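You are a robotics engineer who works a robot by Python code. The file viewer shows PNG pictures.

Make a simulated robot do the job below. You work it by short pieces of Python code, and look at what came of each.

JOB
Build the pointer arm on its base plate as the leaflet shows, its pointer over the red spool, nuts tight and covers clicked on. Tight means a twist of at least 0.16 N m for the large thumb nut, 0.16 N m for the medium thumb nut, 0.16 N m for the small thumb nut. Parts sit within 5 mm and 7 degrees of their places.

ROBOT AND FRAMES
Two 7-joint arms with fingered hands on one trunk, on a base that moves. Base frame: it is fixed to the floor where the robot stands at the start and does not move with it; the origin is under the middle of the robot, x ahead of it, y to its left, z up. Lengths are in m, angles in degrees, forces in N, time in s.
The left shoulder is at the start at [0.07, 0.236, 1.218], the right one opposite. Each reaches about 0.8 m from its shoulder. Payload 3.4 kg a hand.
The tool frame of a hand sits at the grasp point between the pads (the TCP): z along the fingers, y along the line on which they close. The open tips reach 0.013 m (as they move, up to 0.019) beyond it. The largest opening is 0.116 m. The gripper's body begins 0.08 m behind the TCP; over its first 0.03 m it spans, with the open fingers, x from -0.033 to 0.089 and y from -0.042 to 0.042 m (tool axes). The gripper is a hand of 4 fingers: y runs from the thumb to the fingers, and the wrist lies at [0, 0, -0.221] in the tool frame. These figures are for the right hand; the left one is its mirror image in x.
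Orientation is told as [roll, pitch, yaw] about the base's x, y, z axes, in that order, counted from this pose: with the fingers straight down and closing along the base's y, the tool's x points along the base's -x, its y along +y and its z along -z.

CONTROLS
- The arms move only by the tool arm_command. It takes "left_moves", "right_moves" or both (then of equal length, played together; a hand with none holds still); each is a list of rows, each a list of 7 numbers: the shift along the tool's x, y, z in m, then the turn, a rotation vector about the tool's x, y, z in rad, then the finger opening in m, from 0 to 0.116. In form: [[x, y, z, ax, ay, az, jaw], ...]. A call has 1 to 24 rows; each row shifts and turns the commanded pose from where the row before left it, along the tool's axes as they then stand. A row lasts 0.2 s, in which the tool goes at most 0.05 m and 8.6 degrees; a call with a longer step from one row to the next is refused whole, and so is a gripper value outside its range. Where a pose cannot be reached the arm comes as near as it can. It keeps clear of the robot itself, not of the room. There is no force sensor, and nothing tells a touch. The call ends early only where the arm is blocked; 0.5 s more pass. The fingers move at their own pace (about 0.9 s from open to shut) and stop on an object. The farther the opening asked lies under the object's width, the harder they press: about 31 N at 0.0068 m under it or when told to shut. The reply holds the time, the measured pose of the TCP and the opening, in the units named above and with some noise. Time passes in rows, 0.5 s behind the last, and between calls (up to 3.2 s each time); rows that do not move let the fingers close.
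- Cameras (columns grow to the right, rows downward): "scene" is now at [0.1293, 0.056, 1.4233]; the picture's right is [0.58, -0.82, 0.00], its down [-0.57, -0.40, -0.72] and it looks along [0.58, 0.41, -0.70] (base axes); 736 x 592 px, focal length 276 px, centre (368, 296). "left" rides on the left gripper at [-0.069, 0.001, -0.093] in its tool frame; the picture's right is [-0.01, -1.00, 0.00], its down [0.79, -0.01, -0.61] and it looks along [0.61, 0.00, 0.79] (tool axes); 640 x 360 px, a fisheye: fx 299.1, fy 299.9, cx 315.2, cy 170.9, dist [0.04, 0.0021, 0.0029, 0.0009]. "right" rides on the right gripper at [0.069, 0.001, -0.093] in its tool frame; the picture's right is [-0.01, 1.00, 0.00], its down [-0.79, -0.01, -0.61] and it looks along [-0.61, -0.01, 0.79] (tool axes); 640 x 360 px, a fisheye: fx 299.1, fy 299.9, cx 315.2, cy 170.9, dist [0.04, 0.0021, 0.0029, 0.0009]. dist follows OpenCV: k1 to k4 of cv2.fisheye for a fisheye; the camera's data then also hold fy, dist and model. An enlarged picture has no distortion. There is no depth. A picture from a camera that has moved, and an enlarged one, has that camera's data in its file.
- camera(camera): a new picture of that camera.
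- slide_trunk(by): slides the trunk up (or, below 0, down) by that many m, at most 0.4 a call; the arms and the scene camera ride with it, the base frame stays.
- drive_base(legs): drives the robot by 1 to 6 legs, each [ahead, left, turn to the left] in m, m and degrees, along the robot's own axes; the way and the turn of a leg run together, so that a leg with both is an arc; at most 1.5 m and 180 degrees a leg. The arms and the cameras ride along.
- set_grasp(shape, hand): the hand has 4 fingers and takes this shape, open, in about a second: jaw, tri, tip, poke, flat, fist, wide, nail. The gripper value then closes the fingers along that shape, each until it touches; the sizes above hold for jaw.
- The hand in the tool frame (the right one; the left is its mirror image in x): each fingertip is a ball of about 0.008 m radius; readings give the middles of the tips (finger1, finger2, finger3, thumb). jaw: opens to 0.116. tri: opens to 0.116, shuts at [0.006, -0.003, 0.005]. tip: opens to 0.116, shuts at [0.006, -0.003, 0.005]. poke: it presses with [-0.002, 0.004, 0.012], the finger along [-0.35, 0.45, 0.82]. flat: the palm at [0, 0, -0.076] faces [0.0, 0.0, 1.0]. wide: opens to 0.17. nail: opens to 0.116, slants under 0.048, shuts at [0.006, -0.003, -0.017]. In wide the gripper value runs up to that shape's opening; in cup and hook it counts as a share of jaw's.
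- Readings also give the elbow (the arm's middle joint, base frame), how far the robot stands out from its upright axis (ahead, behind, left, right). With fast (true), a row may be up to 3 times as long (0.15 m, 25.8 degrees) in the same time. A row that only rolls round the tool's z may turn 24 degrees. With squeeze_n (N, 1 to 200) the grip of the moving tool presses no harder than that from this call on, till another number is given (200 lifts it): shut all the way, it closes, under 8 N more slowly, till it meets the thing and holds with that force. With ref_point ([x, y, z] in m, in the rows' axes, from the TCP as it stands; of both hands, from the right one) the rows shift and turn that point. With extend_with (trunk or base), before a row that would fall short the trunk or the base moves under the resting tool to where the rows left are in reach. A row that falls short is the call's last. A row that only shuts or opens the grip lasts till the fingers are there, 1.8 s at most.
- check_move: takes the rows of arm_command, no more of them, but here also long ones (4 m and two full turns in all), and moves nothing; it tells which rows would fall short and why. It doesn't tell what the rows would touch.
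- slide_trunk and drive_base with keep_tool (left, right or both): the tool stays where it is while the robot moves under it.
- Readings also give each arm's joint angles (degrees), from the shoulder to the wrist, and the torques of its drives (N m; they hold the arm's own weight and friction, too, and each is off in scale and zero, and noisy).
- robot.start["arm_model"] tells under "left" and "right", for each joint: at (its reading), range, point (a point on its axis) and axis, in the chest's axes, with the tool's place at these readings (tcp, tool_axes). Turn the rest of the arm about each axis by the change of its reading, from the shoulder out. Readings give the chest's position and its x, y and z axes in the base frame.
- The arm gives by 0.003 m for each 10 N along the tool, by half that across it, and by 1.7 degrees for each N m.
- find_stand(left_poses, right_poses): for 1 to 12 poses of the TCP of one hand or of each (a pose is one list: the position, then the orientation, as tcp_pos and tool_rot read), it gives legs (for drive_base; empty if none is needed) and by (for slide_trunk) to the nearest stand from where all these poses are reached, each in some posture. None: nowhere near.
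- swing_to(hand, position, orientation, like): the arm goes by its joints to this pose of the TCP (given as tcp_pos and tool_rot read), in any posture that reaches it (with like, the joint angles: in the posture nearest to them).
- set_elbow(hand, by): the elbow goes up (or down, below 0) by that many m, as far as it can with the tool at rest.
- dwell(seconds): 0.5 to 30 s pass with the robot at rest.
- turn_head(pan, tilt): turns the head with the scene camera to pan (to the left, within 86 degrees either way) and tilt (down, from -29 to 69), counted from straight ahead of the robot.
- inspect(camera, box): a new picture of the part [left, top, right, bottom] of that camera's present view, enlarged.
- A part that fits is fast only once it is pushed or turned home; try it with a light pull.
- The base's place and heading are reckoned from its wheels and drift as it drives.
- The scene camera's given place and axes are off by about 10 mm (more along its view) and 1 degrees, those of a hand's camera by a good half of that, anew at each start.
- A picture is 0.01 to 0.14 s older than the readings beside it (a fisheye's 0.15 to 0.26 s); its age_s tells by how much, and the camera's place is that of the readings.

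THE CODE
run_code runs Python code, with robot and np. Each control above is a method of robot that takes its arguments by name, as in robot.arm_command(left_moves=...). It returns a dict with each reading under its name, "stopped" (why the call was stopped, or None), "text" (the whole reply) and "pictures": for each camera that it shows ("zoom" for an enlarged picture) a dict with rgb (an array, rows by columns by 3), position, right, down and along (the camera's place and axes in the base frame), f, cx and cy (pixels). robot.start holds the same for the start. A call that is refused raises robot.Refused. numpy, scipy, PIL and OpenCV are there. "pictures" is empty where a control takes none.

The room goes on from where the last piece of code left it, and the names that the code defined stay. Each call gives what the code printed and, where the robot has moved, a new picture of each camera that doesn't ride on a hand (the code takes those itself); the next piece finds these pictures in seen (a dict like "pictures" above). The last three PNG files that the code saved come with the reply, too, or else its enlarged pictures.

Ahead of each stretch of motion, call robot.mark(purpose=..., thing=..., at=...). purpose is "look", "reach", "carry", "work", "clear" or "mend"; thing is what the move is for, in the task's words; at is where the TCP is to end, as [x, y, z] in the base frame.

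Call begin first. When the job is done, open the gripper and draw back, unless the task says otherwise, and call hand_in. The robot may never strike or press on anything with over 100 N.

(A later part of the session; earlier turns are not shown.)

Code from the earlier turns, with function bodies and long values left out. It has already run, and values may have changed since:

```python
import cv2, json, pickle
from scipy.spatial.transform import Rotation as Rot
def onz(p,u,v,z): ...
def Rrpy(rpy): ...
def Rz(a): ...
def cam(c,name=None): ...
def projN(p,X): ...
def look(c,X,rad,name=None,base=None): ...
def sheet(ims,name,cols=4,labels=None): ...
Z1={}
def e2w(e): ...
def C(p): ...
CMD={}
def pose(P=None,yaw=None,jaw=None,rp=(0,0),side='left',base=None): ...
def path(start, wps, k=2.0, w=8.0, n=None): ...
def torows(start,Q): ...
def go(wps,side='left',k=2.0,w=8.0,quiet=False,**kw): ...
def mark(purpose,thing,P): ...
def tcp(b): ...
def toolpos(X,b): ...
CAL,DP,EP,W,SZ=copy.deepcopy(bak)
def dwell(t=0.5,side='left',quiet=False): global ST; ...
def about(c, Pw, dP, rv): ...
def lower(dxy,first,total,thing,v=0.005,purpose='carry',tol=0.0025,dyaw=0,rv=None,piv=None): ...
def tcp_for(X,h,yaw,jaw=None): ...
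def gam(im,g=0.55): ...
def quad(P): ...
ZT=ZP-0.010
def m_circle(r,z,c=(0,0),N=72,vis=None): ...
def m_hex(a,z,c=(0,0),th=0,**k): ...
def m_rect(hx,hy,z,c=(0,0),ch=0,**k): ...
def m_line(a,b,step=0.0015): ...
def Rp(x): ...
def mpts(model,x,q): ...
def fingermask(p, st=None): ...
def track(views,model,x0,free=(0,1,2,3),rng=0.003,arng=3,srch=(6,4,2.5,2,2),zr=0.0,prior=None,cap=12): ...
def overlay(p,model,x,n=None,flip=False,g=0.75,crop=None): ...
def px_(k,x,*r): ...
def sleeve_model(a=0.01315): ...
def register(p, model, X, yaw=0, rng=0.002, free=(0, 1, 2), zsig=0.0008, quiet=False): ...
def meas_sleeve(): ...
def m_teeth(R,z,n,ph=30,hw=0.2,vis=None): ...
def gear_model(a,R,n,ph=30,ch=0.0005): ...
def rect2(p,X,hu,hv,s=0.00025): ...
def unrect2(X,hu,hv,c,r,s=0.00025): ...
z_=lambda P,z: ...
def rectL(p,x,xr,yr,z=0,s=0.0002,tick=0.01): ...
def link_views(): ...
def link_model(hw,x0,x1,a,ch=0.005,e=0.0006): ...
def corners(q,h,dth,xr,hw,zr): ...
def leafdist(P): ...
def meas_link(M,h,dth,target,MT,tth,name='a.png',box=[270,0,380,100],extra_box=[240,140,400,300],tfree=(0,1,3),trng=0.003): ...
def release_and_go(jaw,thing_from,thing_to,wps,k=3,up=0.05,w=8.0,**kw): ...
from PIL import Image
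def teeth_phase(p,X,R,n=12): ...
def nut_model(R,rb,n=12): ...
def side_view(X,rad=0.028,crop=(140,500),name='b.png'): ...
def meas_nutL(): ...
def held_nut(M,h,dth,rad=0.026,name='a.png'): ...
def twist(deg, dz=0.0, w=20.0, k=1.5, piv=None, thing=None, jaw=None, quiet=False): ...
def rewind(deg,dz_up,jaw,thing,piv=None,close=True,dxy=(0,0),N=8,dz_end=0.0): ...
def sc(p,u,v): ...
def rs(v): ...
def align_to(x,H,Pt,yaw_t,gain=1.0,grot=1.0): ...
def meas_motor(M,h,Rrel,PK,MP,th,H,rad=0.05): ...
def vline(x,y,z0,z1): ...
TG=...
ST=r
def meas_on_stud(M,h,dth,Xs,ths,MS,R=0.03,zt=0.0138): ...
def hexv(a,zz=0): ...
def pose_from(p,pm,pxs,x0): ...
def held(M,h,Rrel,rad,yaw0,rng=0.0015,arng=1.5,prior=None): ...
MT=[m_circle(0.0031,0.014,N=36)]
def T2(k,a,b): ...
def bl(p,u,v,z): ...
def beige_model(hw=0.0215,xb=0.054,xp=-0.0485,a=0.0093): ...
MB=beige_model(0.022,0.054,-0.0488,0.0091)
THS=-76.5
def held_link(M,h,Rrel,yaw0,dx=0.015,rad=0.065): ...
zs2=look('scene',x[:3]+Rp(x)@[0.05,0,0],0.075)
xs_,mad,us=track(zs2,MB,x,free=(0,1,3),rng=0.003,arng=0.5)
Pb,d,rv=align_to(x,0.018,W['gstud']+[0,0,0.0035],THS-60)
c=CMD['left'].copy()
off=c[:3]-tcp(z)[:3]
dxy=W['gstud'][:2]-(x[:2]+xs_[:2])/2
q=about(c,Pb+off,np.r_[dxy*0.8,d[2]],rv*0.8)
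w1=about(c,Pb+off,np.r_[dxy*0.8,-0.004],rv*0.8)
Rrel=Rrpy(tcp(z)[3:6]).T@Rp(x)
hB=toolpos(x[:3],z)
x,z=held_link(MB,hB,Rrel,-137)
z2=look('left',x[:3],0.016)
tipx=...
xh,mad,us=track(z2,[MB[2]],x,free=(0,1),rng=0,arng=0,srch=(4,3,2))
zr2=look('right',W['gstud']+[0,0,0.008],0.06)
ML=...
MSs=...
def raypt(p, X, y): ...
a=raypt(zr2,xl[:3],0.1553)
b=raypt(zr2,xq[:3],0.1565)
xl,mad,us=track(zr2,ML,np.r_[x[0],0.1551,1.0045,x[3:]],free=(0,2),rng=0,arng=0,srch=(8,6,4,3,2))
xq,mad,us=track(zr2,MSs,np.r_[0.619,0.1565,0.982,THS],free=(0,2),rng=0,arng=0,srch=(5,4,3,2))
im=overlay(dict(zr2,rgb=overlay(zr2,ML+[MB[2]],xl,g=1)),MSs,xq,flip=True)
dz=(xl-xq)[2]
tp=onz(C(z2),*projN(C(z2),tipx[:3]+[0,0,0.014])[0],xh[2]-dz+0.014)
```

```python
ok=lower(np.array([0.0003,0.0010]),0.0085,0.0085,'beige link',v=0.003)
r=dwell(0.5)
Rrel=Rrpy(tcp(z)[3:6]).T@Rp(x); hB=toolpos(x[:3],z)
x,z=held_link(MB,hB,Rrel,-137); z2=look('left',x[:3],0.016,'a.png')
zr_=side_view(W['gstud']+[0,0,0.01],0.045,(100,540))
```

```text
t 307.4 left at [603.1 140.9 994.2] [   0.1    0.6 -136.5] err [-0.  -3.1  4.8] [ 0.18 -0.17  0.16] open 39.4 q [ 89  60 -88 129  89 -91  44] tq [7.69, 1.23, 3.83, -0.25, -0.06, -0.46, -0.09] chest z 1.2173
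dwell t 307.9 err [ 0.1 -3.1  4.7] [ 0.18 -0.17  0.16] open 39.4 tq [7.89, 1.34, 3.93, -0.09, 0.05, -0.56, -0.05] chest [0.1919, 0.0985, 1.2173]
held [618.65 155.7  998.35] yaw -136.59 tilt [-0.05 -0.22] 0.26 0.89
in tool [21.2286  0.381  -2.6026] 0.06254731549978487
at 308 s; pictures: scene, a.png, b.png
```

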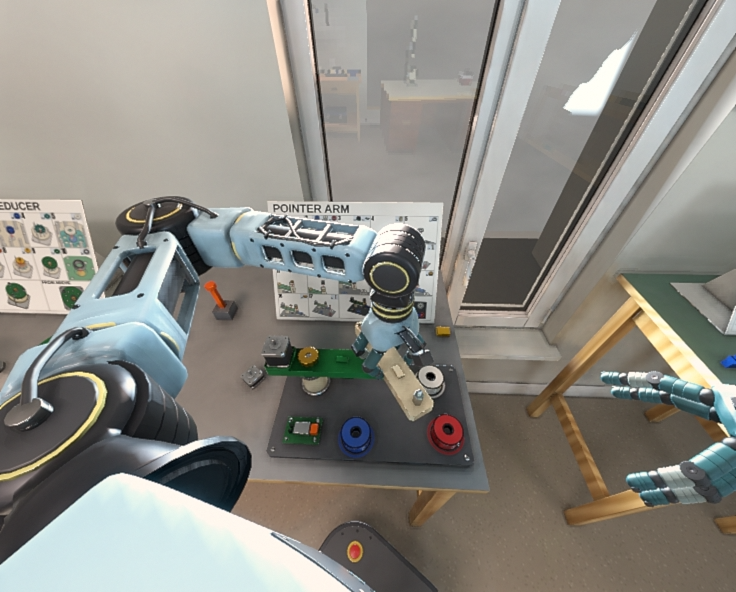

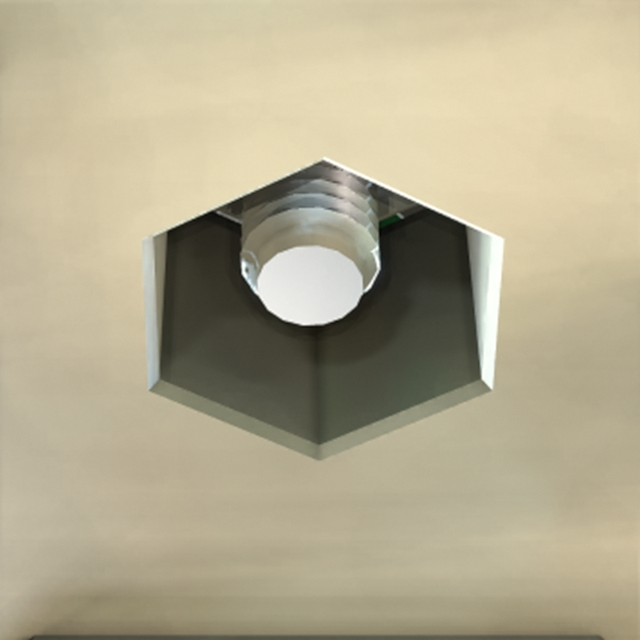

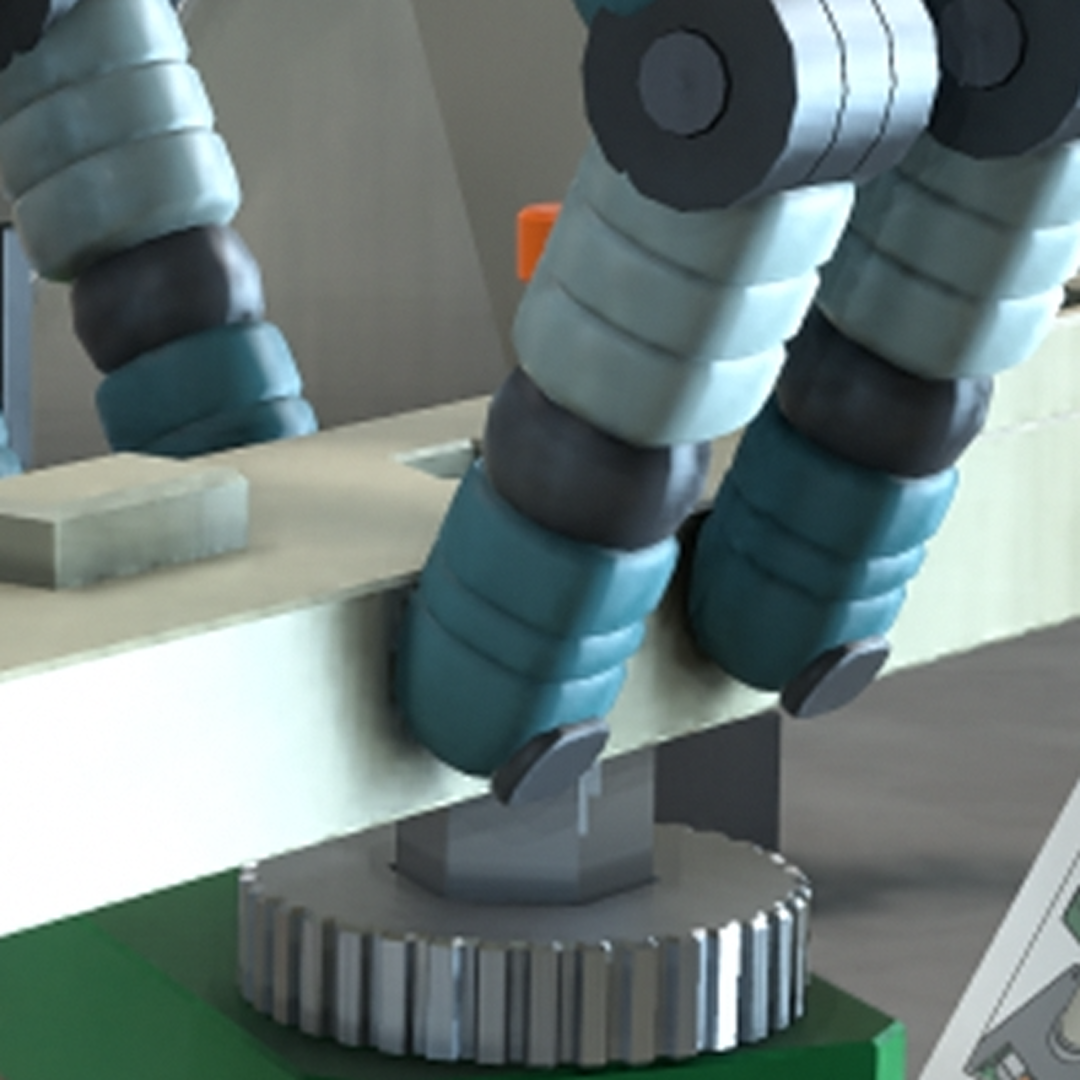

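```python
def tipfit(z2,X0,r=0.003,zt=0.014):
    t,mad,us=track(z2,[m_circle(r,zt,N=36)],np.r_[X0,0],free=(0,1),rng=0.002,arng=0,srch=(4,3,2)); px_('tip',t,mad,us); return t
tipx=tipfit(z2,np.r_[onz(C(z2),310,285,0.9957)[:2],0.9817])
xh,mad,us=track(z2,[MB[2]],x,free=(0,1),rng=0,arng=0,srch=(4,3,2)); px_('hole',xh,mad,us)
for dz in (15.5,16.2,16.8,17.5):
    tp=onz(C(z2),*projN(C(z2),tipx[:3]+[0,0,0.014])[0],xh[2]-dz/1000+0.014); print(dz,'stud - hole',(tp-xh[:3])*1000)
print(ST['left_joint torques'])
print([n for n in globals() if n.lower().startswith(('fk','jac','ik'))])
```

```text
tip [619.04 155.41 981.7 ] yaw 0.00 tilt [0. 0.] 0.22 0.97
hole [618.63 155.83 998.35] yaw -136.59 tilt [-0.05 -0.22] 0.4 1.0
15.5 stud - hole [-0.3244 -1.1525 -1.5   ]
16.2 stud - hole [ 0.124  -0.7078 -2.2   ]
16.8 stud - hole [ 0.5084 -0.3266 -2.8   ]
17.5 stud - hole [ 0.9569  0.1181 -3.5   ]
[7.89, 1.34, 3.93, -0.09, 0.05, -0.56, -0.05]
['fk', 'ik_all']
at 308 s; pictures: none, as the robot has not moved
```

```python
AM=robot.start['arm_model']['left']
def jac(r,side='left'):
    am=robot.start['arm_model'][side]; q=np.radians(np.array(r[side+'_joint angles'])-np.array(am['at'])); R=np.eye(3); t=np.zeros(3); A=[];Pp=[]
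    for i in range(7):
        a=R@np.array(am['axis'][i]); p=R@np.array(am['point'][i])+t; A.append(a); Pp.append(p); dR=Rot.from_rotvec(a*q[i]).as_matrix(); R=dR@R; t=dR@(t-p)+p
    e=R@np.array(am['tcp'])+t; Rc_=np.array(r['chest axes']).T
    return np.array([np.r_[Rc_@np.cross(a,e-p),Rc_@a] for a,p in zip(A,Pp)])
def wrench(r,tq0,side='left'):
    J=jac(r,side); d=np.array(r[side+'_joint torques'])-np.array(tq0); w=1/np.array([0.4,0.4,0.25,0.2,0.06,0.06,0.03])
    A=np.vstack([-J*w[:,None],np.c_[np.zeros((2,3)),np.eye(3)[:2]/0.08]]); F=np.linalg.lstsq(A,np.r_[d*w,0,0],rcond=None)[0]; return np.round(F,2)
tq0=np.mean([[8.61,-0.12,5.23,-0.26,-0.07,0.05,-0.04],[9.25,0.81,5.4,-0.16,0.0,-0.05,-0.06],[9.15,0.06,5.43,-0.37,0.02,-0.05,-0.11],[9.4,0.55,5.52,-0.14,0.01,-0.04,-0.06]],0)
print('force on hand',wrench(ST,tq0))
```

```text
force on hand [ 0.33 -2.56  3.46  0.01  0.02 -0.02]
at 308 s; pictures: none, as the robot has not moved
```

```python
ok=lower(np.array([0.0002,-0.0009]),0.004,0.004,'beige link',v=0.002)
r=dwell(0.5); print('force',wrench(r,tq0))
Rrel=Rrpy(tcp(z)[3:6]).T@Rp(x); hB=toolpos(x[:3],z)
x,z=held_link(MB,hB,Rrel,-137); z2=look('left',x[:3],0.016,'a.png')
zr_=side_view(W['gstud']+[0,0,0.01],0.045,(100,540))
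```

```text
t 309.6 left at [604.  141.7 989.8] [   0.1    0.5 -136.5] err [ 0.7 -1.4  4.4] [ 0.18 -0.27  0.16] open 39.4 q [ 88  60 -89 130  88 -90  44] tq [8.28, 1.54, 4.58, 0.4, 0.13, -0.58, -0.02] chest z 1.2173
dwell t 310.1 err [ 0.5 -1.4  4. ] [ 0.18 -0.27  0.16] open 39.4 tq [8.45, 1.54, 4.6, 0.57, 0.19, -0.66, -0.03] chest [0.1929, 0.0991, 1.2174]
force [ 1.48 -3.03  0.44  0.02  0.09 -0.03]
held [618.21 156.08 990.55] yaw -136.63 tilt [-0.09 -0.11] 0.31 0.92
in tool [21.3064  0.4339 -2.3846] -0.0022042095124845673
at 310 s; pictures: scene, a.png, b.png
```

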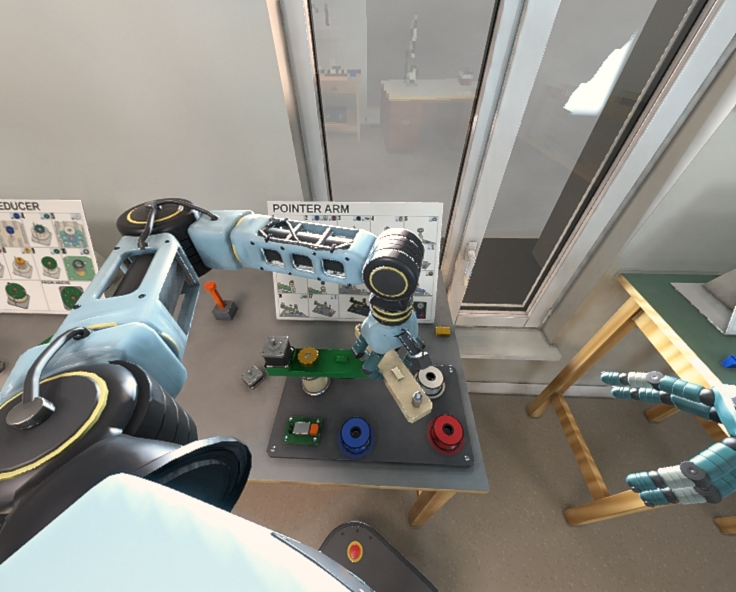

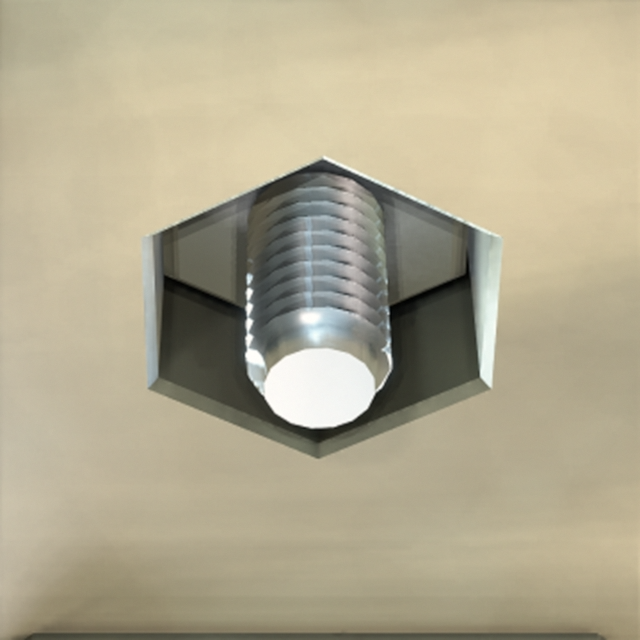

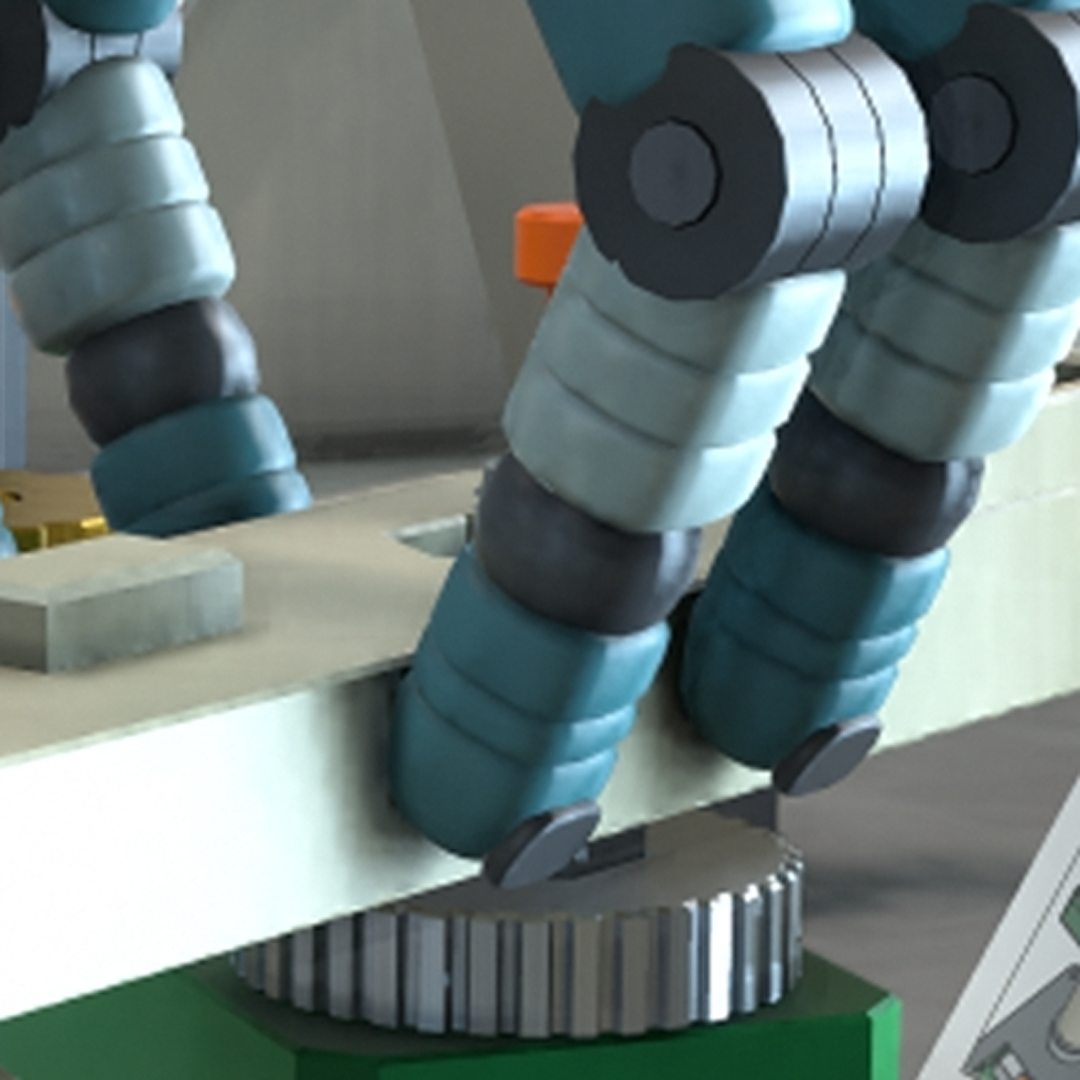

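```python
ok=lower(np.array([0.0002,-0.0005]),0.0092,0.0092,'beige link',v=0.004)
r=dwell(0.5); print('force',wrench(r,tq0))
Rrel=Rrpy(tcp(z)[3:6]).T@Rp(x); hB=toolpos(x[:3],z)
x,z=held_link(MB,hB,Rrel,-137); z2=look('left',x[:3],0.016,'a.png')
zr_=side_view(W['gstud']+[0,0,0.0],0.045,(100,540))
bs=cam('scene')
for k in ('nutM','nutS','cov1','cov2'): Z1[(k,'SC')]=look('scene',*TG[k],base=bs)
sheet([Z1[(k,s)]['rgb'] for s in ('SB','SC') for k in ('nutM','nutS','cov1','cov2')],'c.png',4)
```

```text
t 311.1 left at [603.3 141.4 981. ] [   0.1    0.5 -136.5] err [-0.2 -1.2  4.8] [ 0.18 -0.27  0.16] open 39.4 q [ 87  60 -90 129  87 -90  44] tq [8.16, 0.3, 4.54, -0.05, 0.01, -0.22, -0.12] chest z 1.2159
dwell t 311.6 err [-0.2 -1.3  4.5] [ 0.08 -0.27  0.16] open 39.4 tq [8.56, 0.85, 4.88, 0.36, 0.11, -0.33, -0.05] chest [0.1932, 0.0988, 1.2159]
force [ 1.01 -1.45  0.58  0.01  0.07 -0.01]
held [619.92 155.94 981.75] yaw -136.54 tilt [-0.1  -0.06] 0.31 0.93
in tool [21.2745  0.3711 -2.461 ] 0.033165760152229495
at 312 s; pictures: scene, a.png, b.png
```

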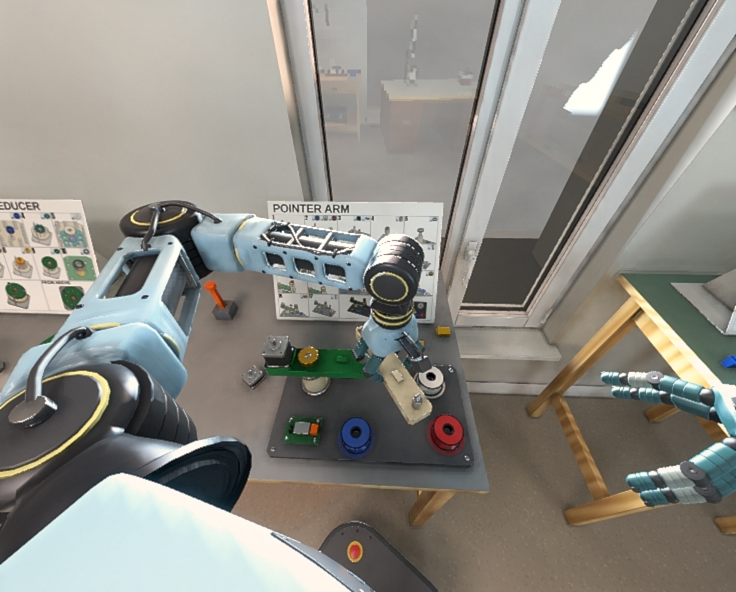

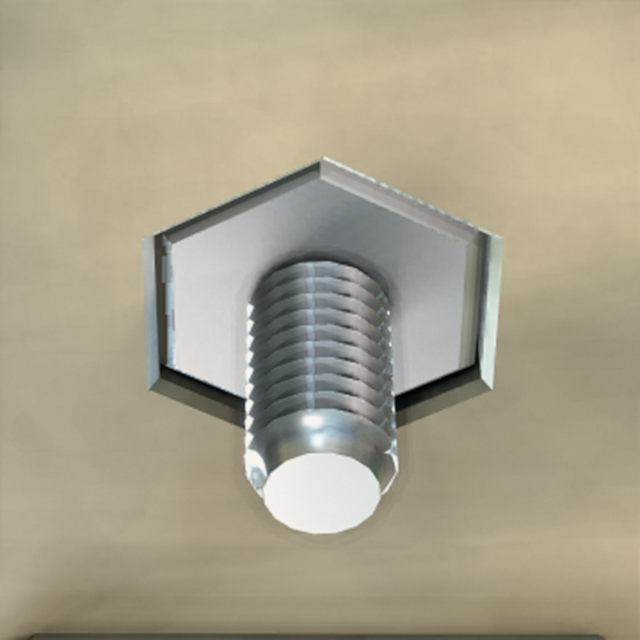

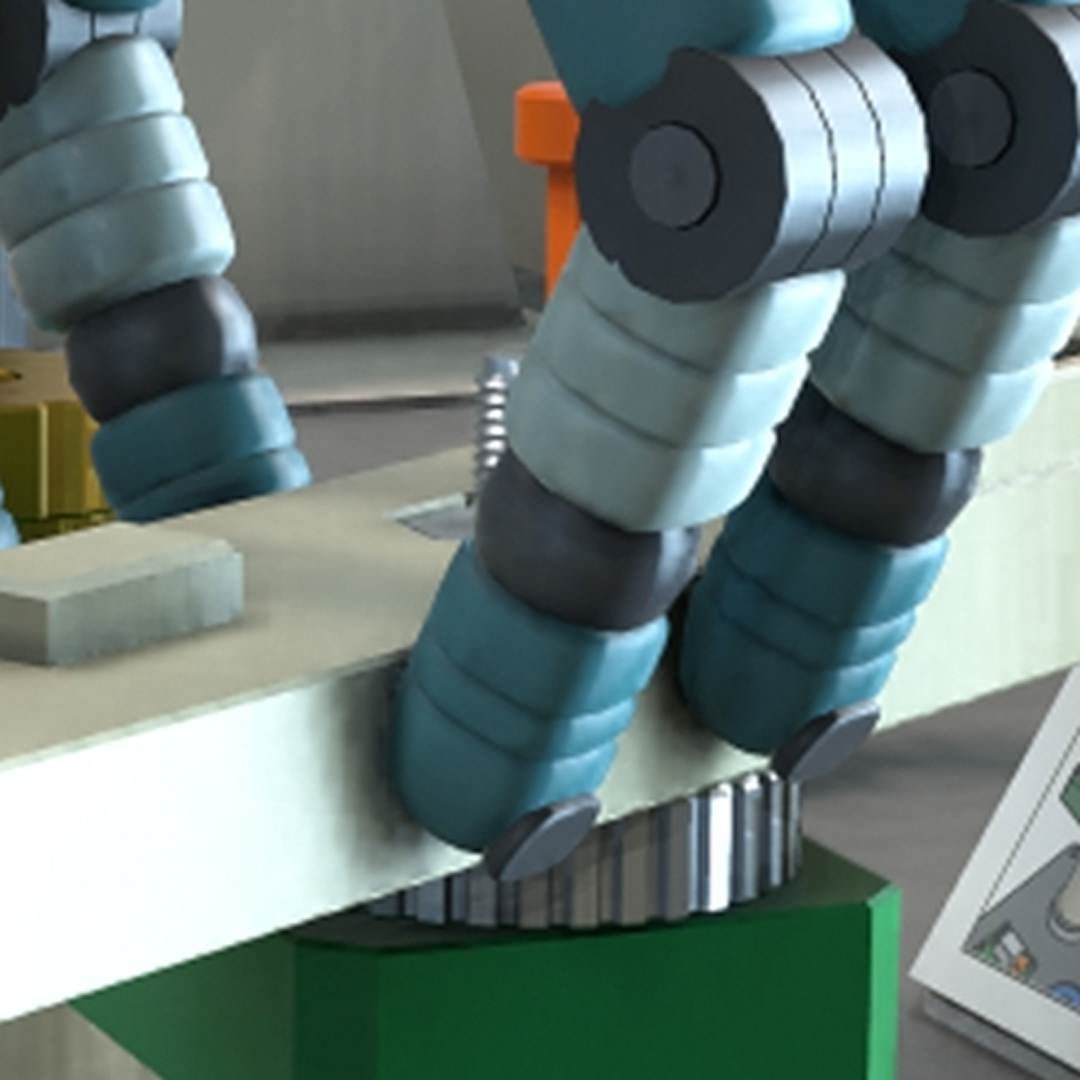

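```python
ims=[]
for k,R_,rb in (('nutM',0.016,0.0048),('nutS',0.013,0.0038)):
    p=Z1[(k,'SB')]; pr_=Z1[(k,'RB')]
    X=np.array(TG[k][0]); X[2]=ZT+0.016
    xx,mad,us=track(p,[m_circle(rb,0,N=36)],np.r_[X,0],free=(0,1),rng=0.008,arng=0); px_(k,xx,mad,us); W[k]=xx[:3].copy()
    M=[m_circle(rb,0,N=36),m_circle(R_,0),m_circle(R_,-0.012,vis='out')]
    x2_,mad,us=track(pr_,M[:2],xx,free=(0,2),rng=0,arng=0,srch=(10,8,6,4,2)); px_(k+' right',x2_,mad,us)
    ims+=[cv2.resize(overlay(p,M,xx,crop=1.5,n=500),(500,500)),overlay(pr_,M+[m_circle(R_-0.003,-0.016,vis='out')],x2_,crop=1.5,n=500,flip=True)]
sheet(ims,'a.png',2)
rel=Rz(np.radians(x[3])).T@(W['nutM']-x[:3]); print('nutM in beige frame',rel*1000)
rel=Rz(np.radians(x[3])).T@(W['nutS']-x[:3]); print('nutS in beige frame',rel*1000)
zh=look('right',tcp(z)[:3]+[0,0,0.11],0.09); Image.fromarray(zh['rgb'][::-1,::-1]).save('b.png')
zh2=look('scene',tcp(z)[:3]+[0,0,0.09],0.07,'c.png')
```

```text
nutM [720.79 204.62 865.28] yaw 0.00 tilt [0. 0.] 0.31 0.86
nutM right [720.45 204.62 864.99] yaw 0.00 tilt [0. 0.] 1.01 0.92
nutS [739.89 153.5  865.28] yaw 0.00 tilt [0. 0.] 0.55 0.67
nutS right [740.65 153.5  864.64] yaw 0.00 tilt [0. 0.] 1.07 0.97
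nutM in beige frame [-106.699    34.047  -116.4723]
nutS in beige frame [ -85.3985   84.2886 -116.4723]
at 312 s; pictures: a.png, b.png, c.png
```

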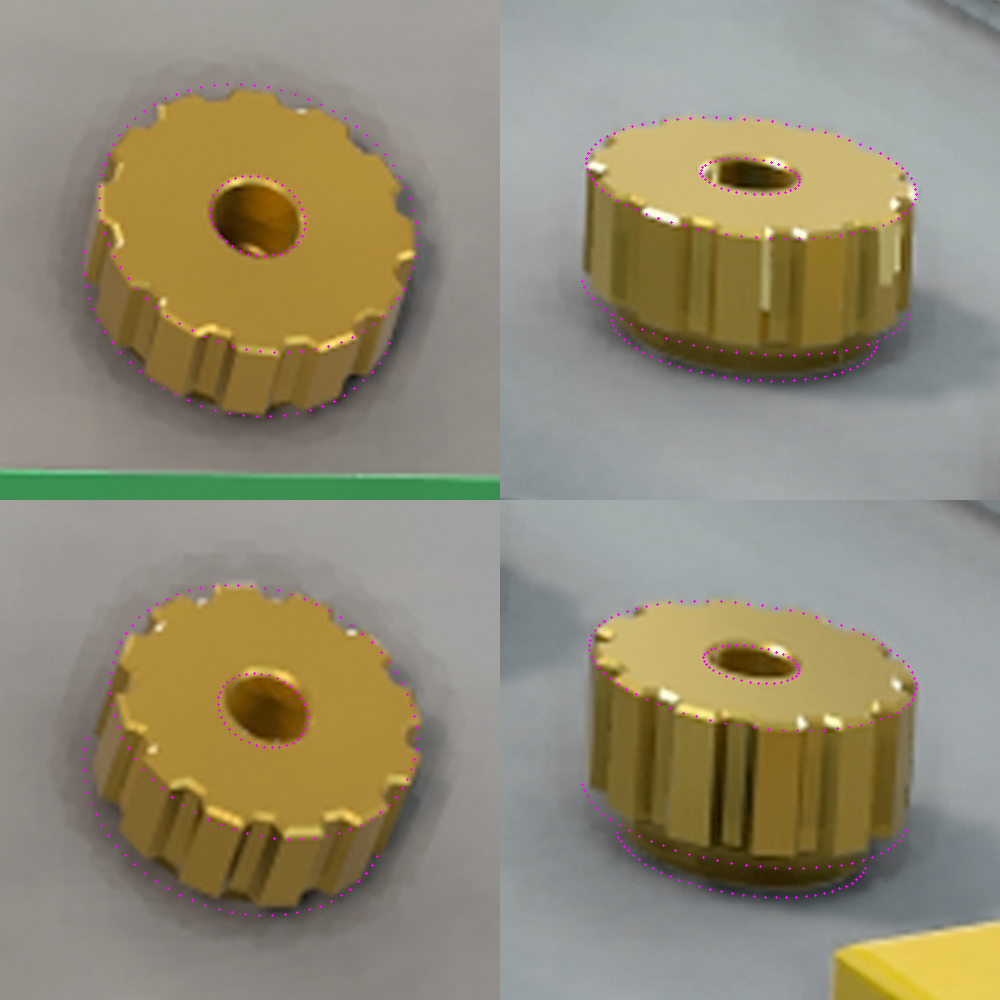

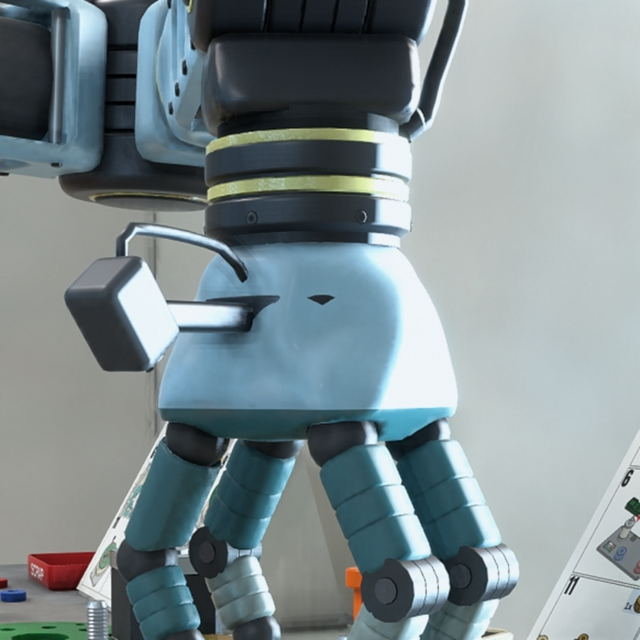

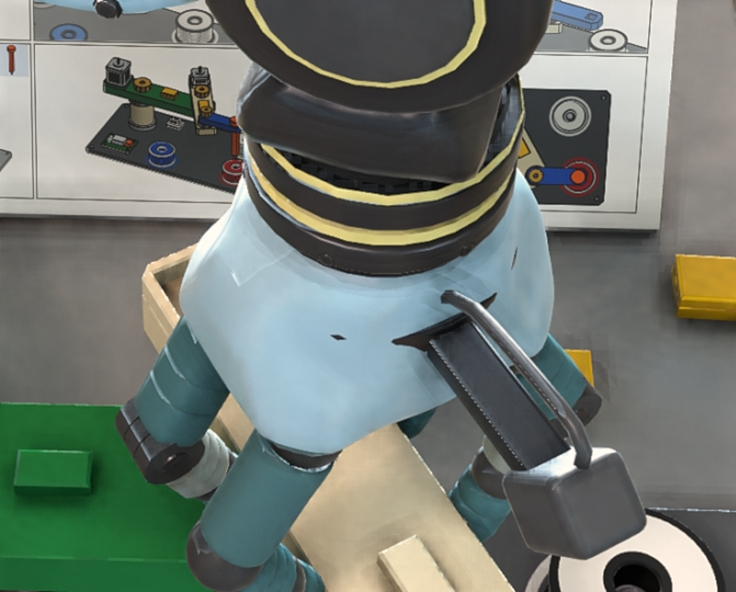

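```python
W['nutM']=np.array([0.7206,0.2046,ZT+0.016]); W['nutS']=np.array([0.7405,0.1537,ZT+0.016])
c=CMD['left'].copy(); c[6]=0.052
qh=pose(W['nutM']+[0.003,0,0.055],6,0.024); qh[2]-=0.002
w1=pose(c[:3]+[0,0,0.05],-132,0.052); w2=pose([0.728,0.205,1.035],2,0.026); w3=pose([0.728,0.205,1.0],6,0.024)
wps=[(w1,0.025),(w2,0.045),(w3,0.03),(qh,0.028)]
pth=path(c,wps,2.0,w=15); print(len(pth)); rr=robot.check_move(left_moves=torows(c,pth)); print(rr['text']); print(np.round(pth[:,[0,1,2,5]]*[1000,1000,1000,1]))
if 'every row is in reach' in rr['text']:
    r=release_and_go(0.052,'beige link','medium thumb nut',wps,k=2.0,w=15,squeeze_n=200); r=dwell(0.5)
    zr_=side_view(np.array([0.68,0.19,0.96]),0.09,(60,580))
    z=look('left',W['nutM'],0.03,'a.png')
    zs=look('scene',np.array([0.63,0.16,0.97]),0.1,'c.png')
```

```text
17
every row is in reach
left fingertips at the last pose, as now bent (base frame): [[0.737, 0.228, 0.918], [0.699, 0.225, 0.918], [0.705, 0.171, 0.918], [0.741, 0.176, 0.918]]
[[ 604.  143.  983. -136.]
 [ 604.  143. 1001. -134.]
 [ 607.  144. 1020. -129.]
 [ 618.  150. 1027. -117.]
 [ 631.  157. 1028. -102.]
 [ 645.  164. 1029.  -87.]
 [ 659.  171. 1030.  -72.]
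 [ 673.  178. 1031.  -57.]
 [ 687.  185. 1032.  -42.]
 [ 701.  192. 1033.  -27.]
 [ 715.  199. 1034.  -12.]
 [ 725.  203. 1026.   -0.]
 [ 728.  205. 1003.    5.]
 [ 727.  205.  974.    6.]
 [ 725.  205.  946.    6.]
 [ 724.  205.  925.    6.]
 [ 724.  205.  918.    6.]]
t 316.7 left at [723.9 203.9 920.6] [-0.4 -0.2  6.1] err [ 0.3 -0.7  2.3] [-0.4  -0.2   0.06] open 24.5 q [ 81  63 -93 105  83 -80 159] tq [10.6, 1.83, 5.52, 0.88, -0.08, 0.04, -0.08] chest z 1.2237
dwell t 317.2 err [ 0.3 -0.6  2.5] [-0.4  -0.2   0.06] open 24.5 tq [10.23, 1.59, 6.03, 0.56, -0.04, -0.03, -0.07] chest [0.1932, 0.1004, 1.2237]
at 317 s; pictures: scene, b.png, a.png, c.png
```

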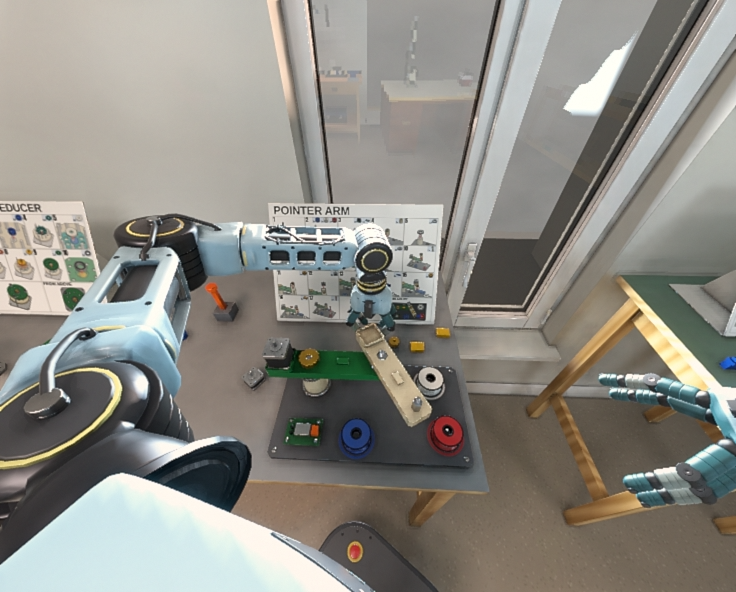

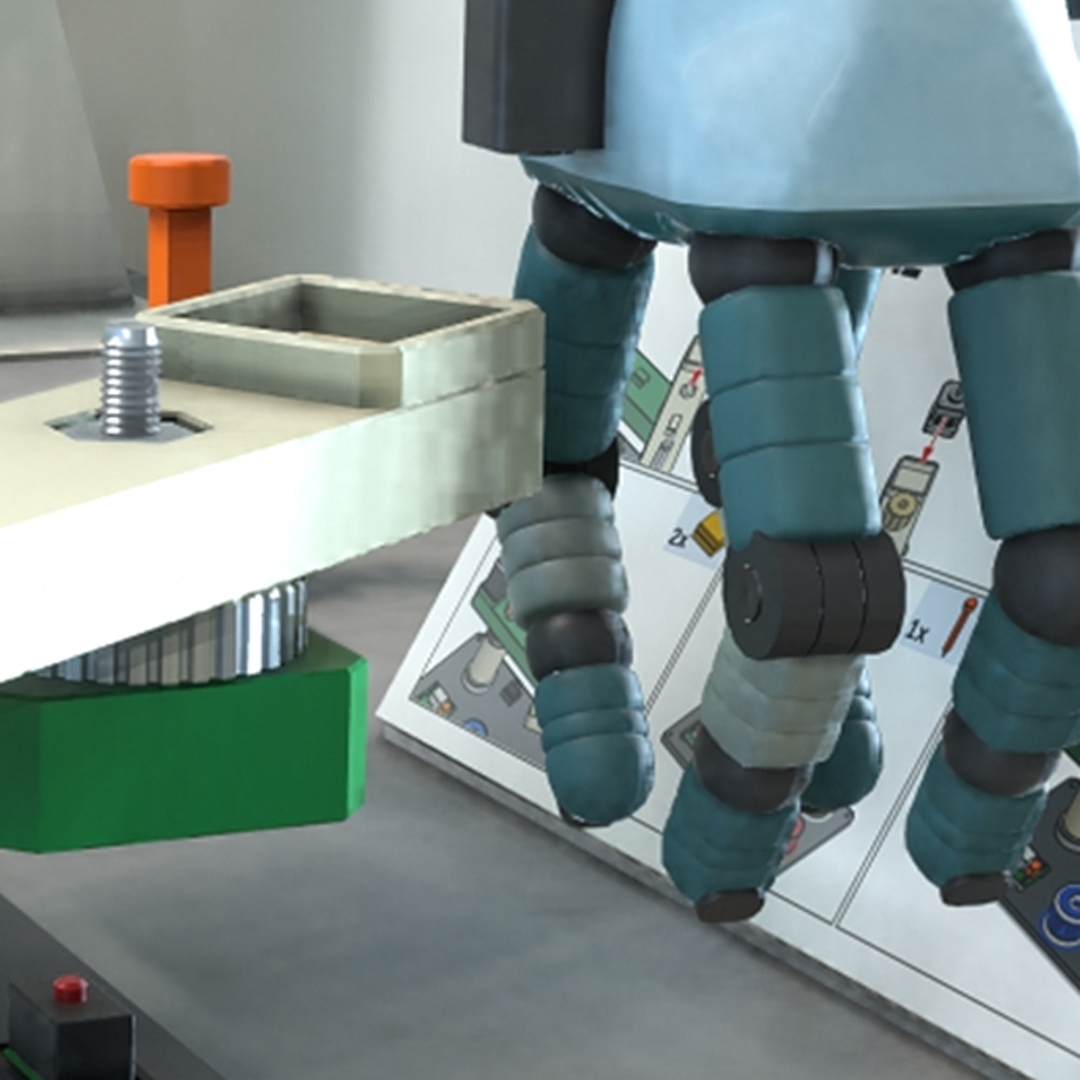

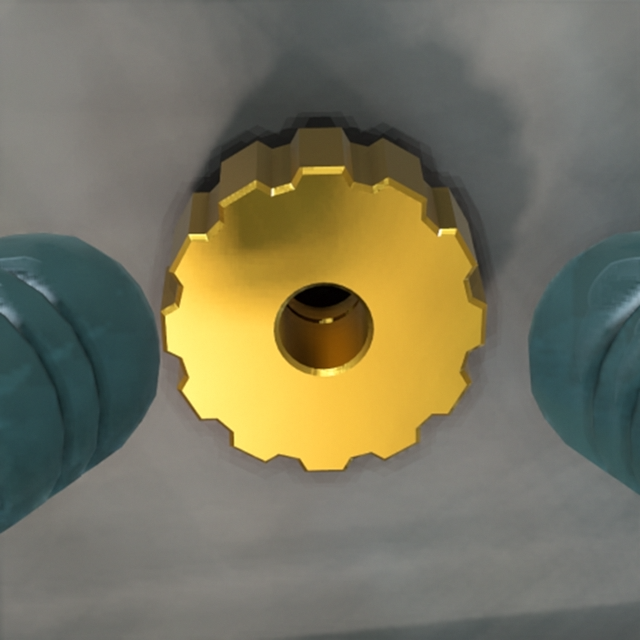

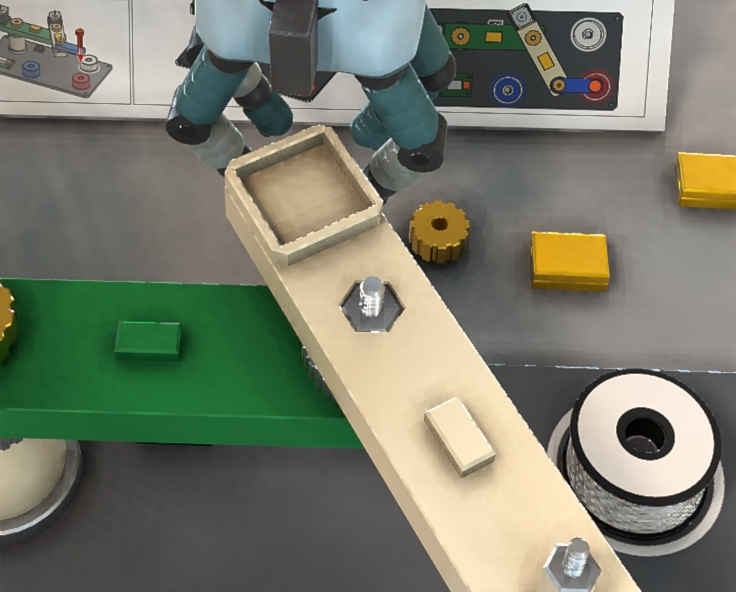

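```python
m=tcp(z); Rt=Rrpy(m[3:6])
Xb=m[:3]+Rt@[0.038,0,-0.095]
p1=look('right',Xb,0.04); p2=look('scene',Xb,0.04)
im1=p1['rgb'].copy(); im2=p2['rgb'].copy()
for im,p in ((im1,p1),(im2,p2)):
    for xx in (0.033,0.038,0.043):
        for yy in (-0.006,0.006):
            a=projN(C(p),m[:3]+Rt@[xx,yy,-0.085])[0]; cv2.circle(im,tuple(np.round(a).astype(int)),2,(255,0,255),-1)
sheet([gam(im1[::-1,::-1],0.7),cv2.resize(gam(im2,0.7),(796,640))[:,78:718]],'a.png',2)
```

```text
at 317 s; pictures: a.png
```

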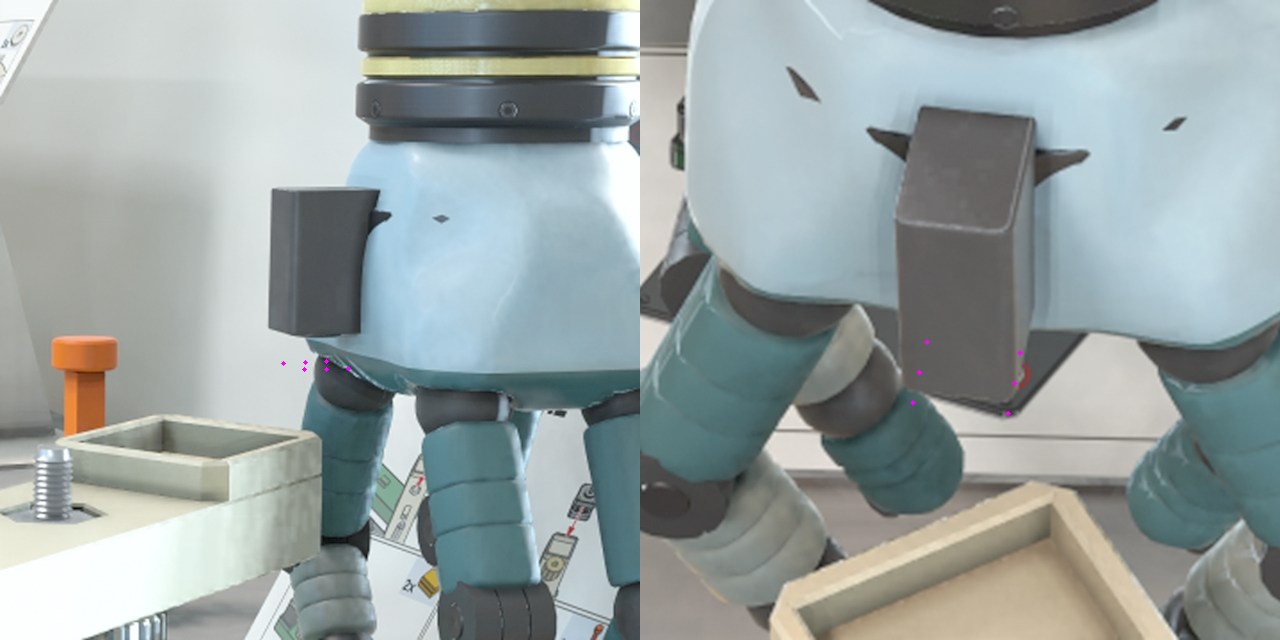

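```python
xb_,mad,us=track(z,[m_circle(0.0048,0,N=48)],np.r_[W['nutM'],0],free=(0,1),rng=0.003,arng=0); px_('bore',xb_,mad,us)
ph=teeth_phase(z,xb_[:3],0.0152); print(ph)
MNM=nut_model(0.016,0.0048)
xn,mad,us=track(z,MNM,np.r_[xb_[:3],ph],free=(0,1,2,3),rng=0,arng=0,prior=[0.002,0.002,0.002,2,1,1]); px_('nut',xn,mad,us); print(toolpos(xn[:3],z)*1000)
Image.fromarray(overlay(z,MNM,xn)).save('c.png')
c=CMD['left'].copy(); off=c[:3]-tcp(z)[:3]
q=tcp_for(xb_[:3]+off+[0,0,0.012],[0.0196,0,0.0005],6,0.040); w1=q.copy(); w1[2]=c[2]-0.008; w1[6]=0.036
print(q,w1,'leaflet to camera',leafdist(np.array([q[:3]+Rrpy(q[3:6])@[-0.09,0,-0.078]-[0,0,0.012]])))
mark('reach','medium thumb nut',q[:3]-[0,0,0.012])
r=go([(w1,0.014),(q,0.014)],k=1.8); r=dwell(0.5)
z=look('left',xn[:3],0.032)
xn2,mad,us=track(z,MNM,np.r_[xb_[:3],xn[3]],free=(0,1),rng=0.003,arng=0); px_('nut',xn2,mad,us); print(toolpos(xn2[:3],z)*1000)
xn3,mad,us=track(z,MNM,xn2[:4],free=(0,1,2),rng=0,arng=0,prior=[0.002,0.002,0.002,2,1,1]); px_('nut',xn3,mad,us); print(toolpos(xn3[:3],z)*1000)
Image.fromarray(overlay(z,MNM,xn3)).save('a.png'); zr_=side_view(np.array([0.71,0.2,0.93]),0.1,(60,580))
```

```text
bore [720.93 204.31 865.28] yaw 0.00 tilt [0. 0.] 0.51 0.98
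7.1467978539581845
nut [720.28 204.2  863.72] yaw 7.15 tilt [0. 0.] 0.7 0.98
[ 3.3264  0.5334 56.6631]
[0.7406 0.2066 0.8757 0.     0.     6.     0.04  ] [0.7406 0.2066 0.9103 0.     0.     6.     0.036 ] leaflet to camera 0.018223110899620785
t 318.8 left at [738.9 205.6 879.4] [-0.4 -0.2  6.1] err [-1.7 -1.   3.7] [-0.4  -0.2   0.06] open 38.7 q [ 76  60 -94  98  81 -75 156] tq [10.06, 1.71, 5.29, 0.72, -0.11, 0.07, -0.02] chest z 1.2237
dwell t 319.3 err [-1.8 -0.9  3.5] [-0.4  -0.2   0.06] open 38.7 tq [10.47, 2.53, 5.73, 0.61, -0.05, -0.01, -0.08] chest [0.1933, 0.1004, 1.2237]
nut [722.77 203.04 865.28] yaw 7.15 tilt [0. 0.] 0.23 0.85
[17.5842  0.0008 12.9071]
nut [721.49 202.86 863.46] yaw 7.15 tilt [0. 0.] 0.57 1.0
[18.8812 -0.0332 14.7191]
at 319 s; pictures: scene, c.png, a.png, b.png
```

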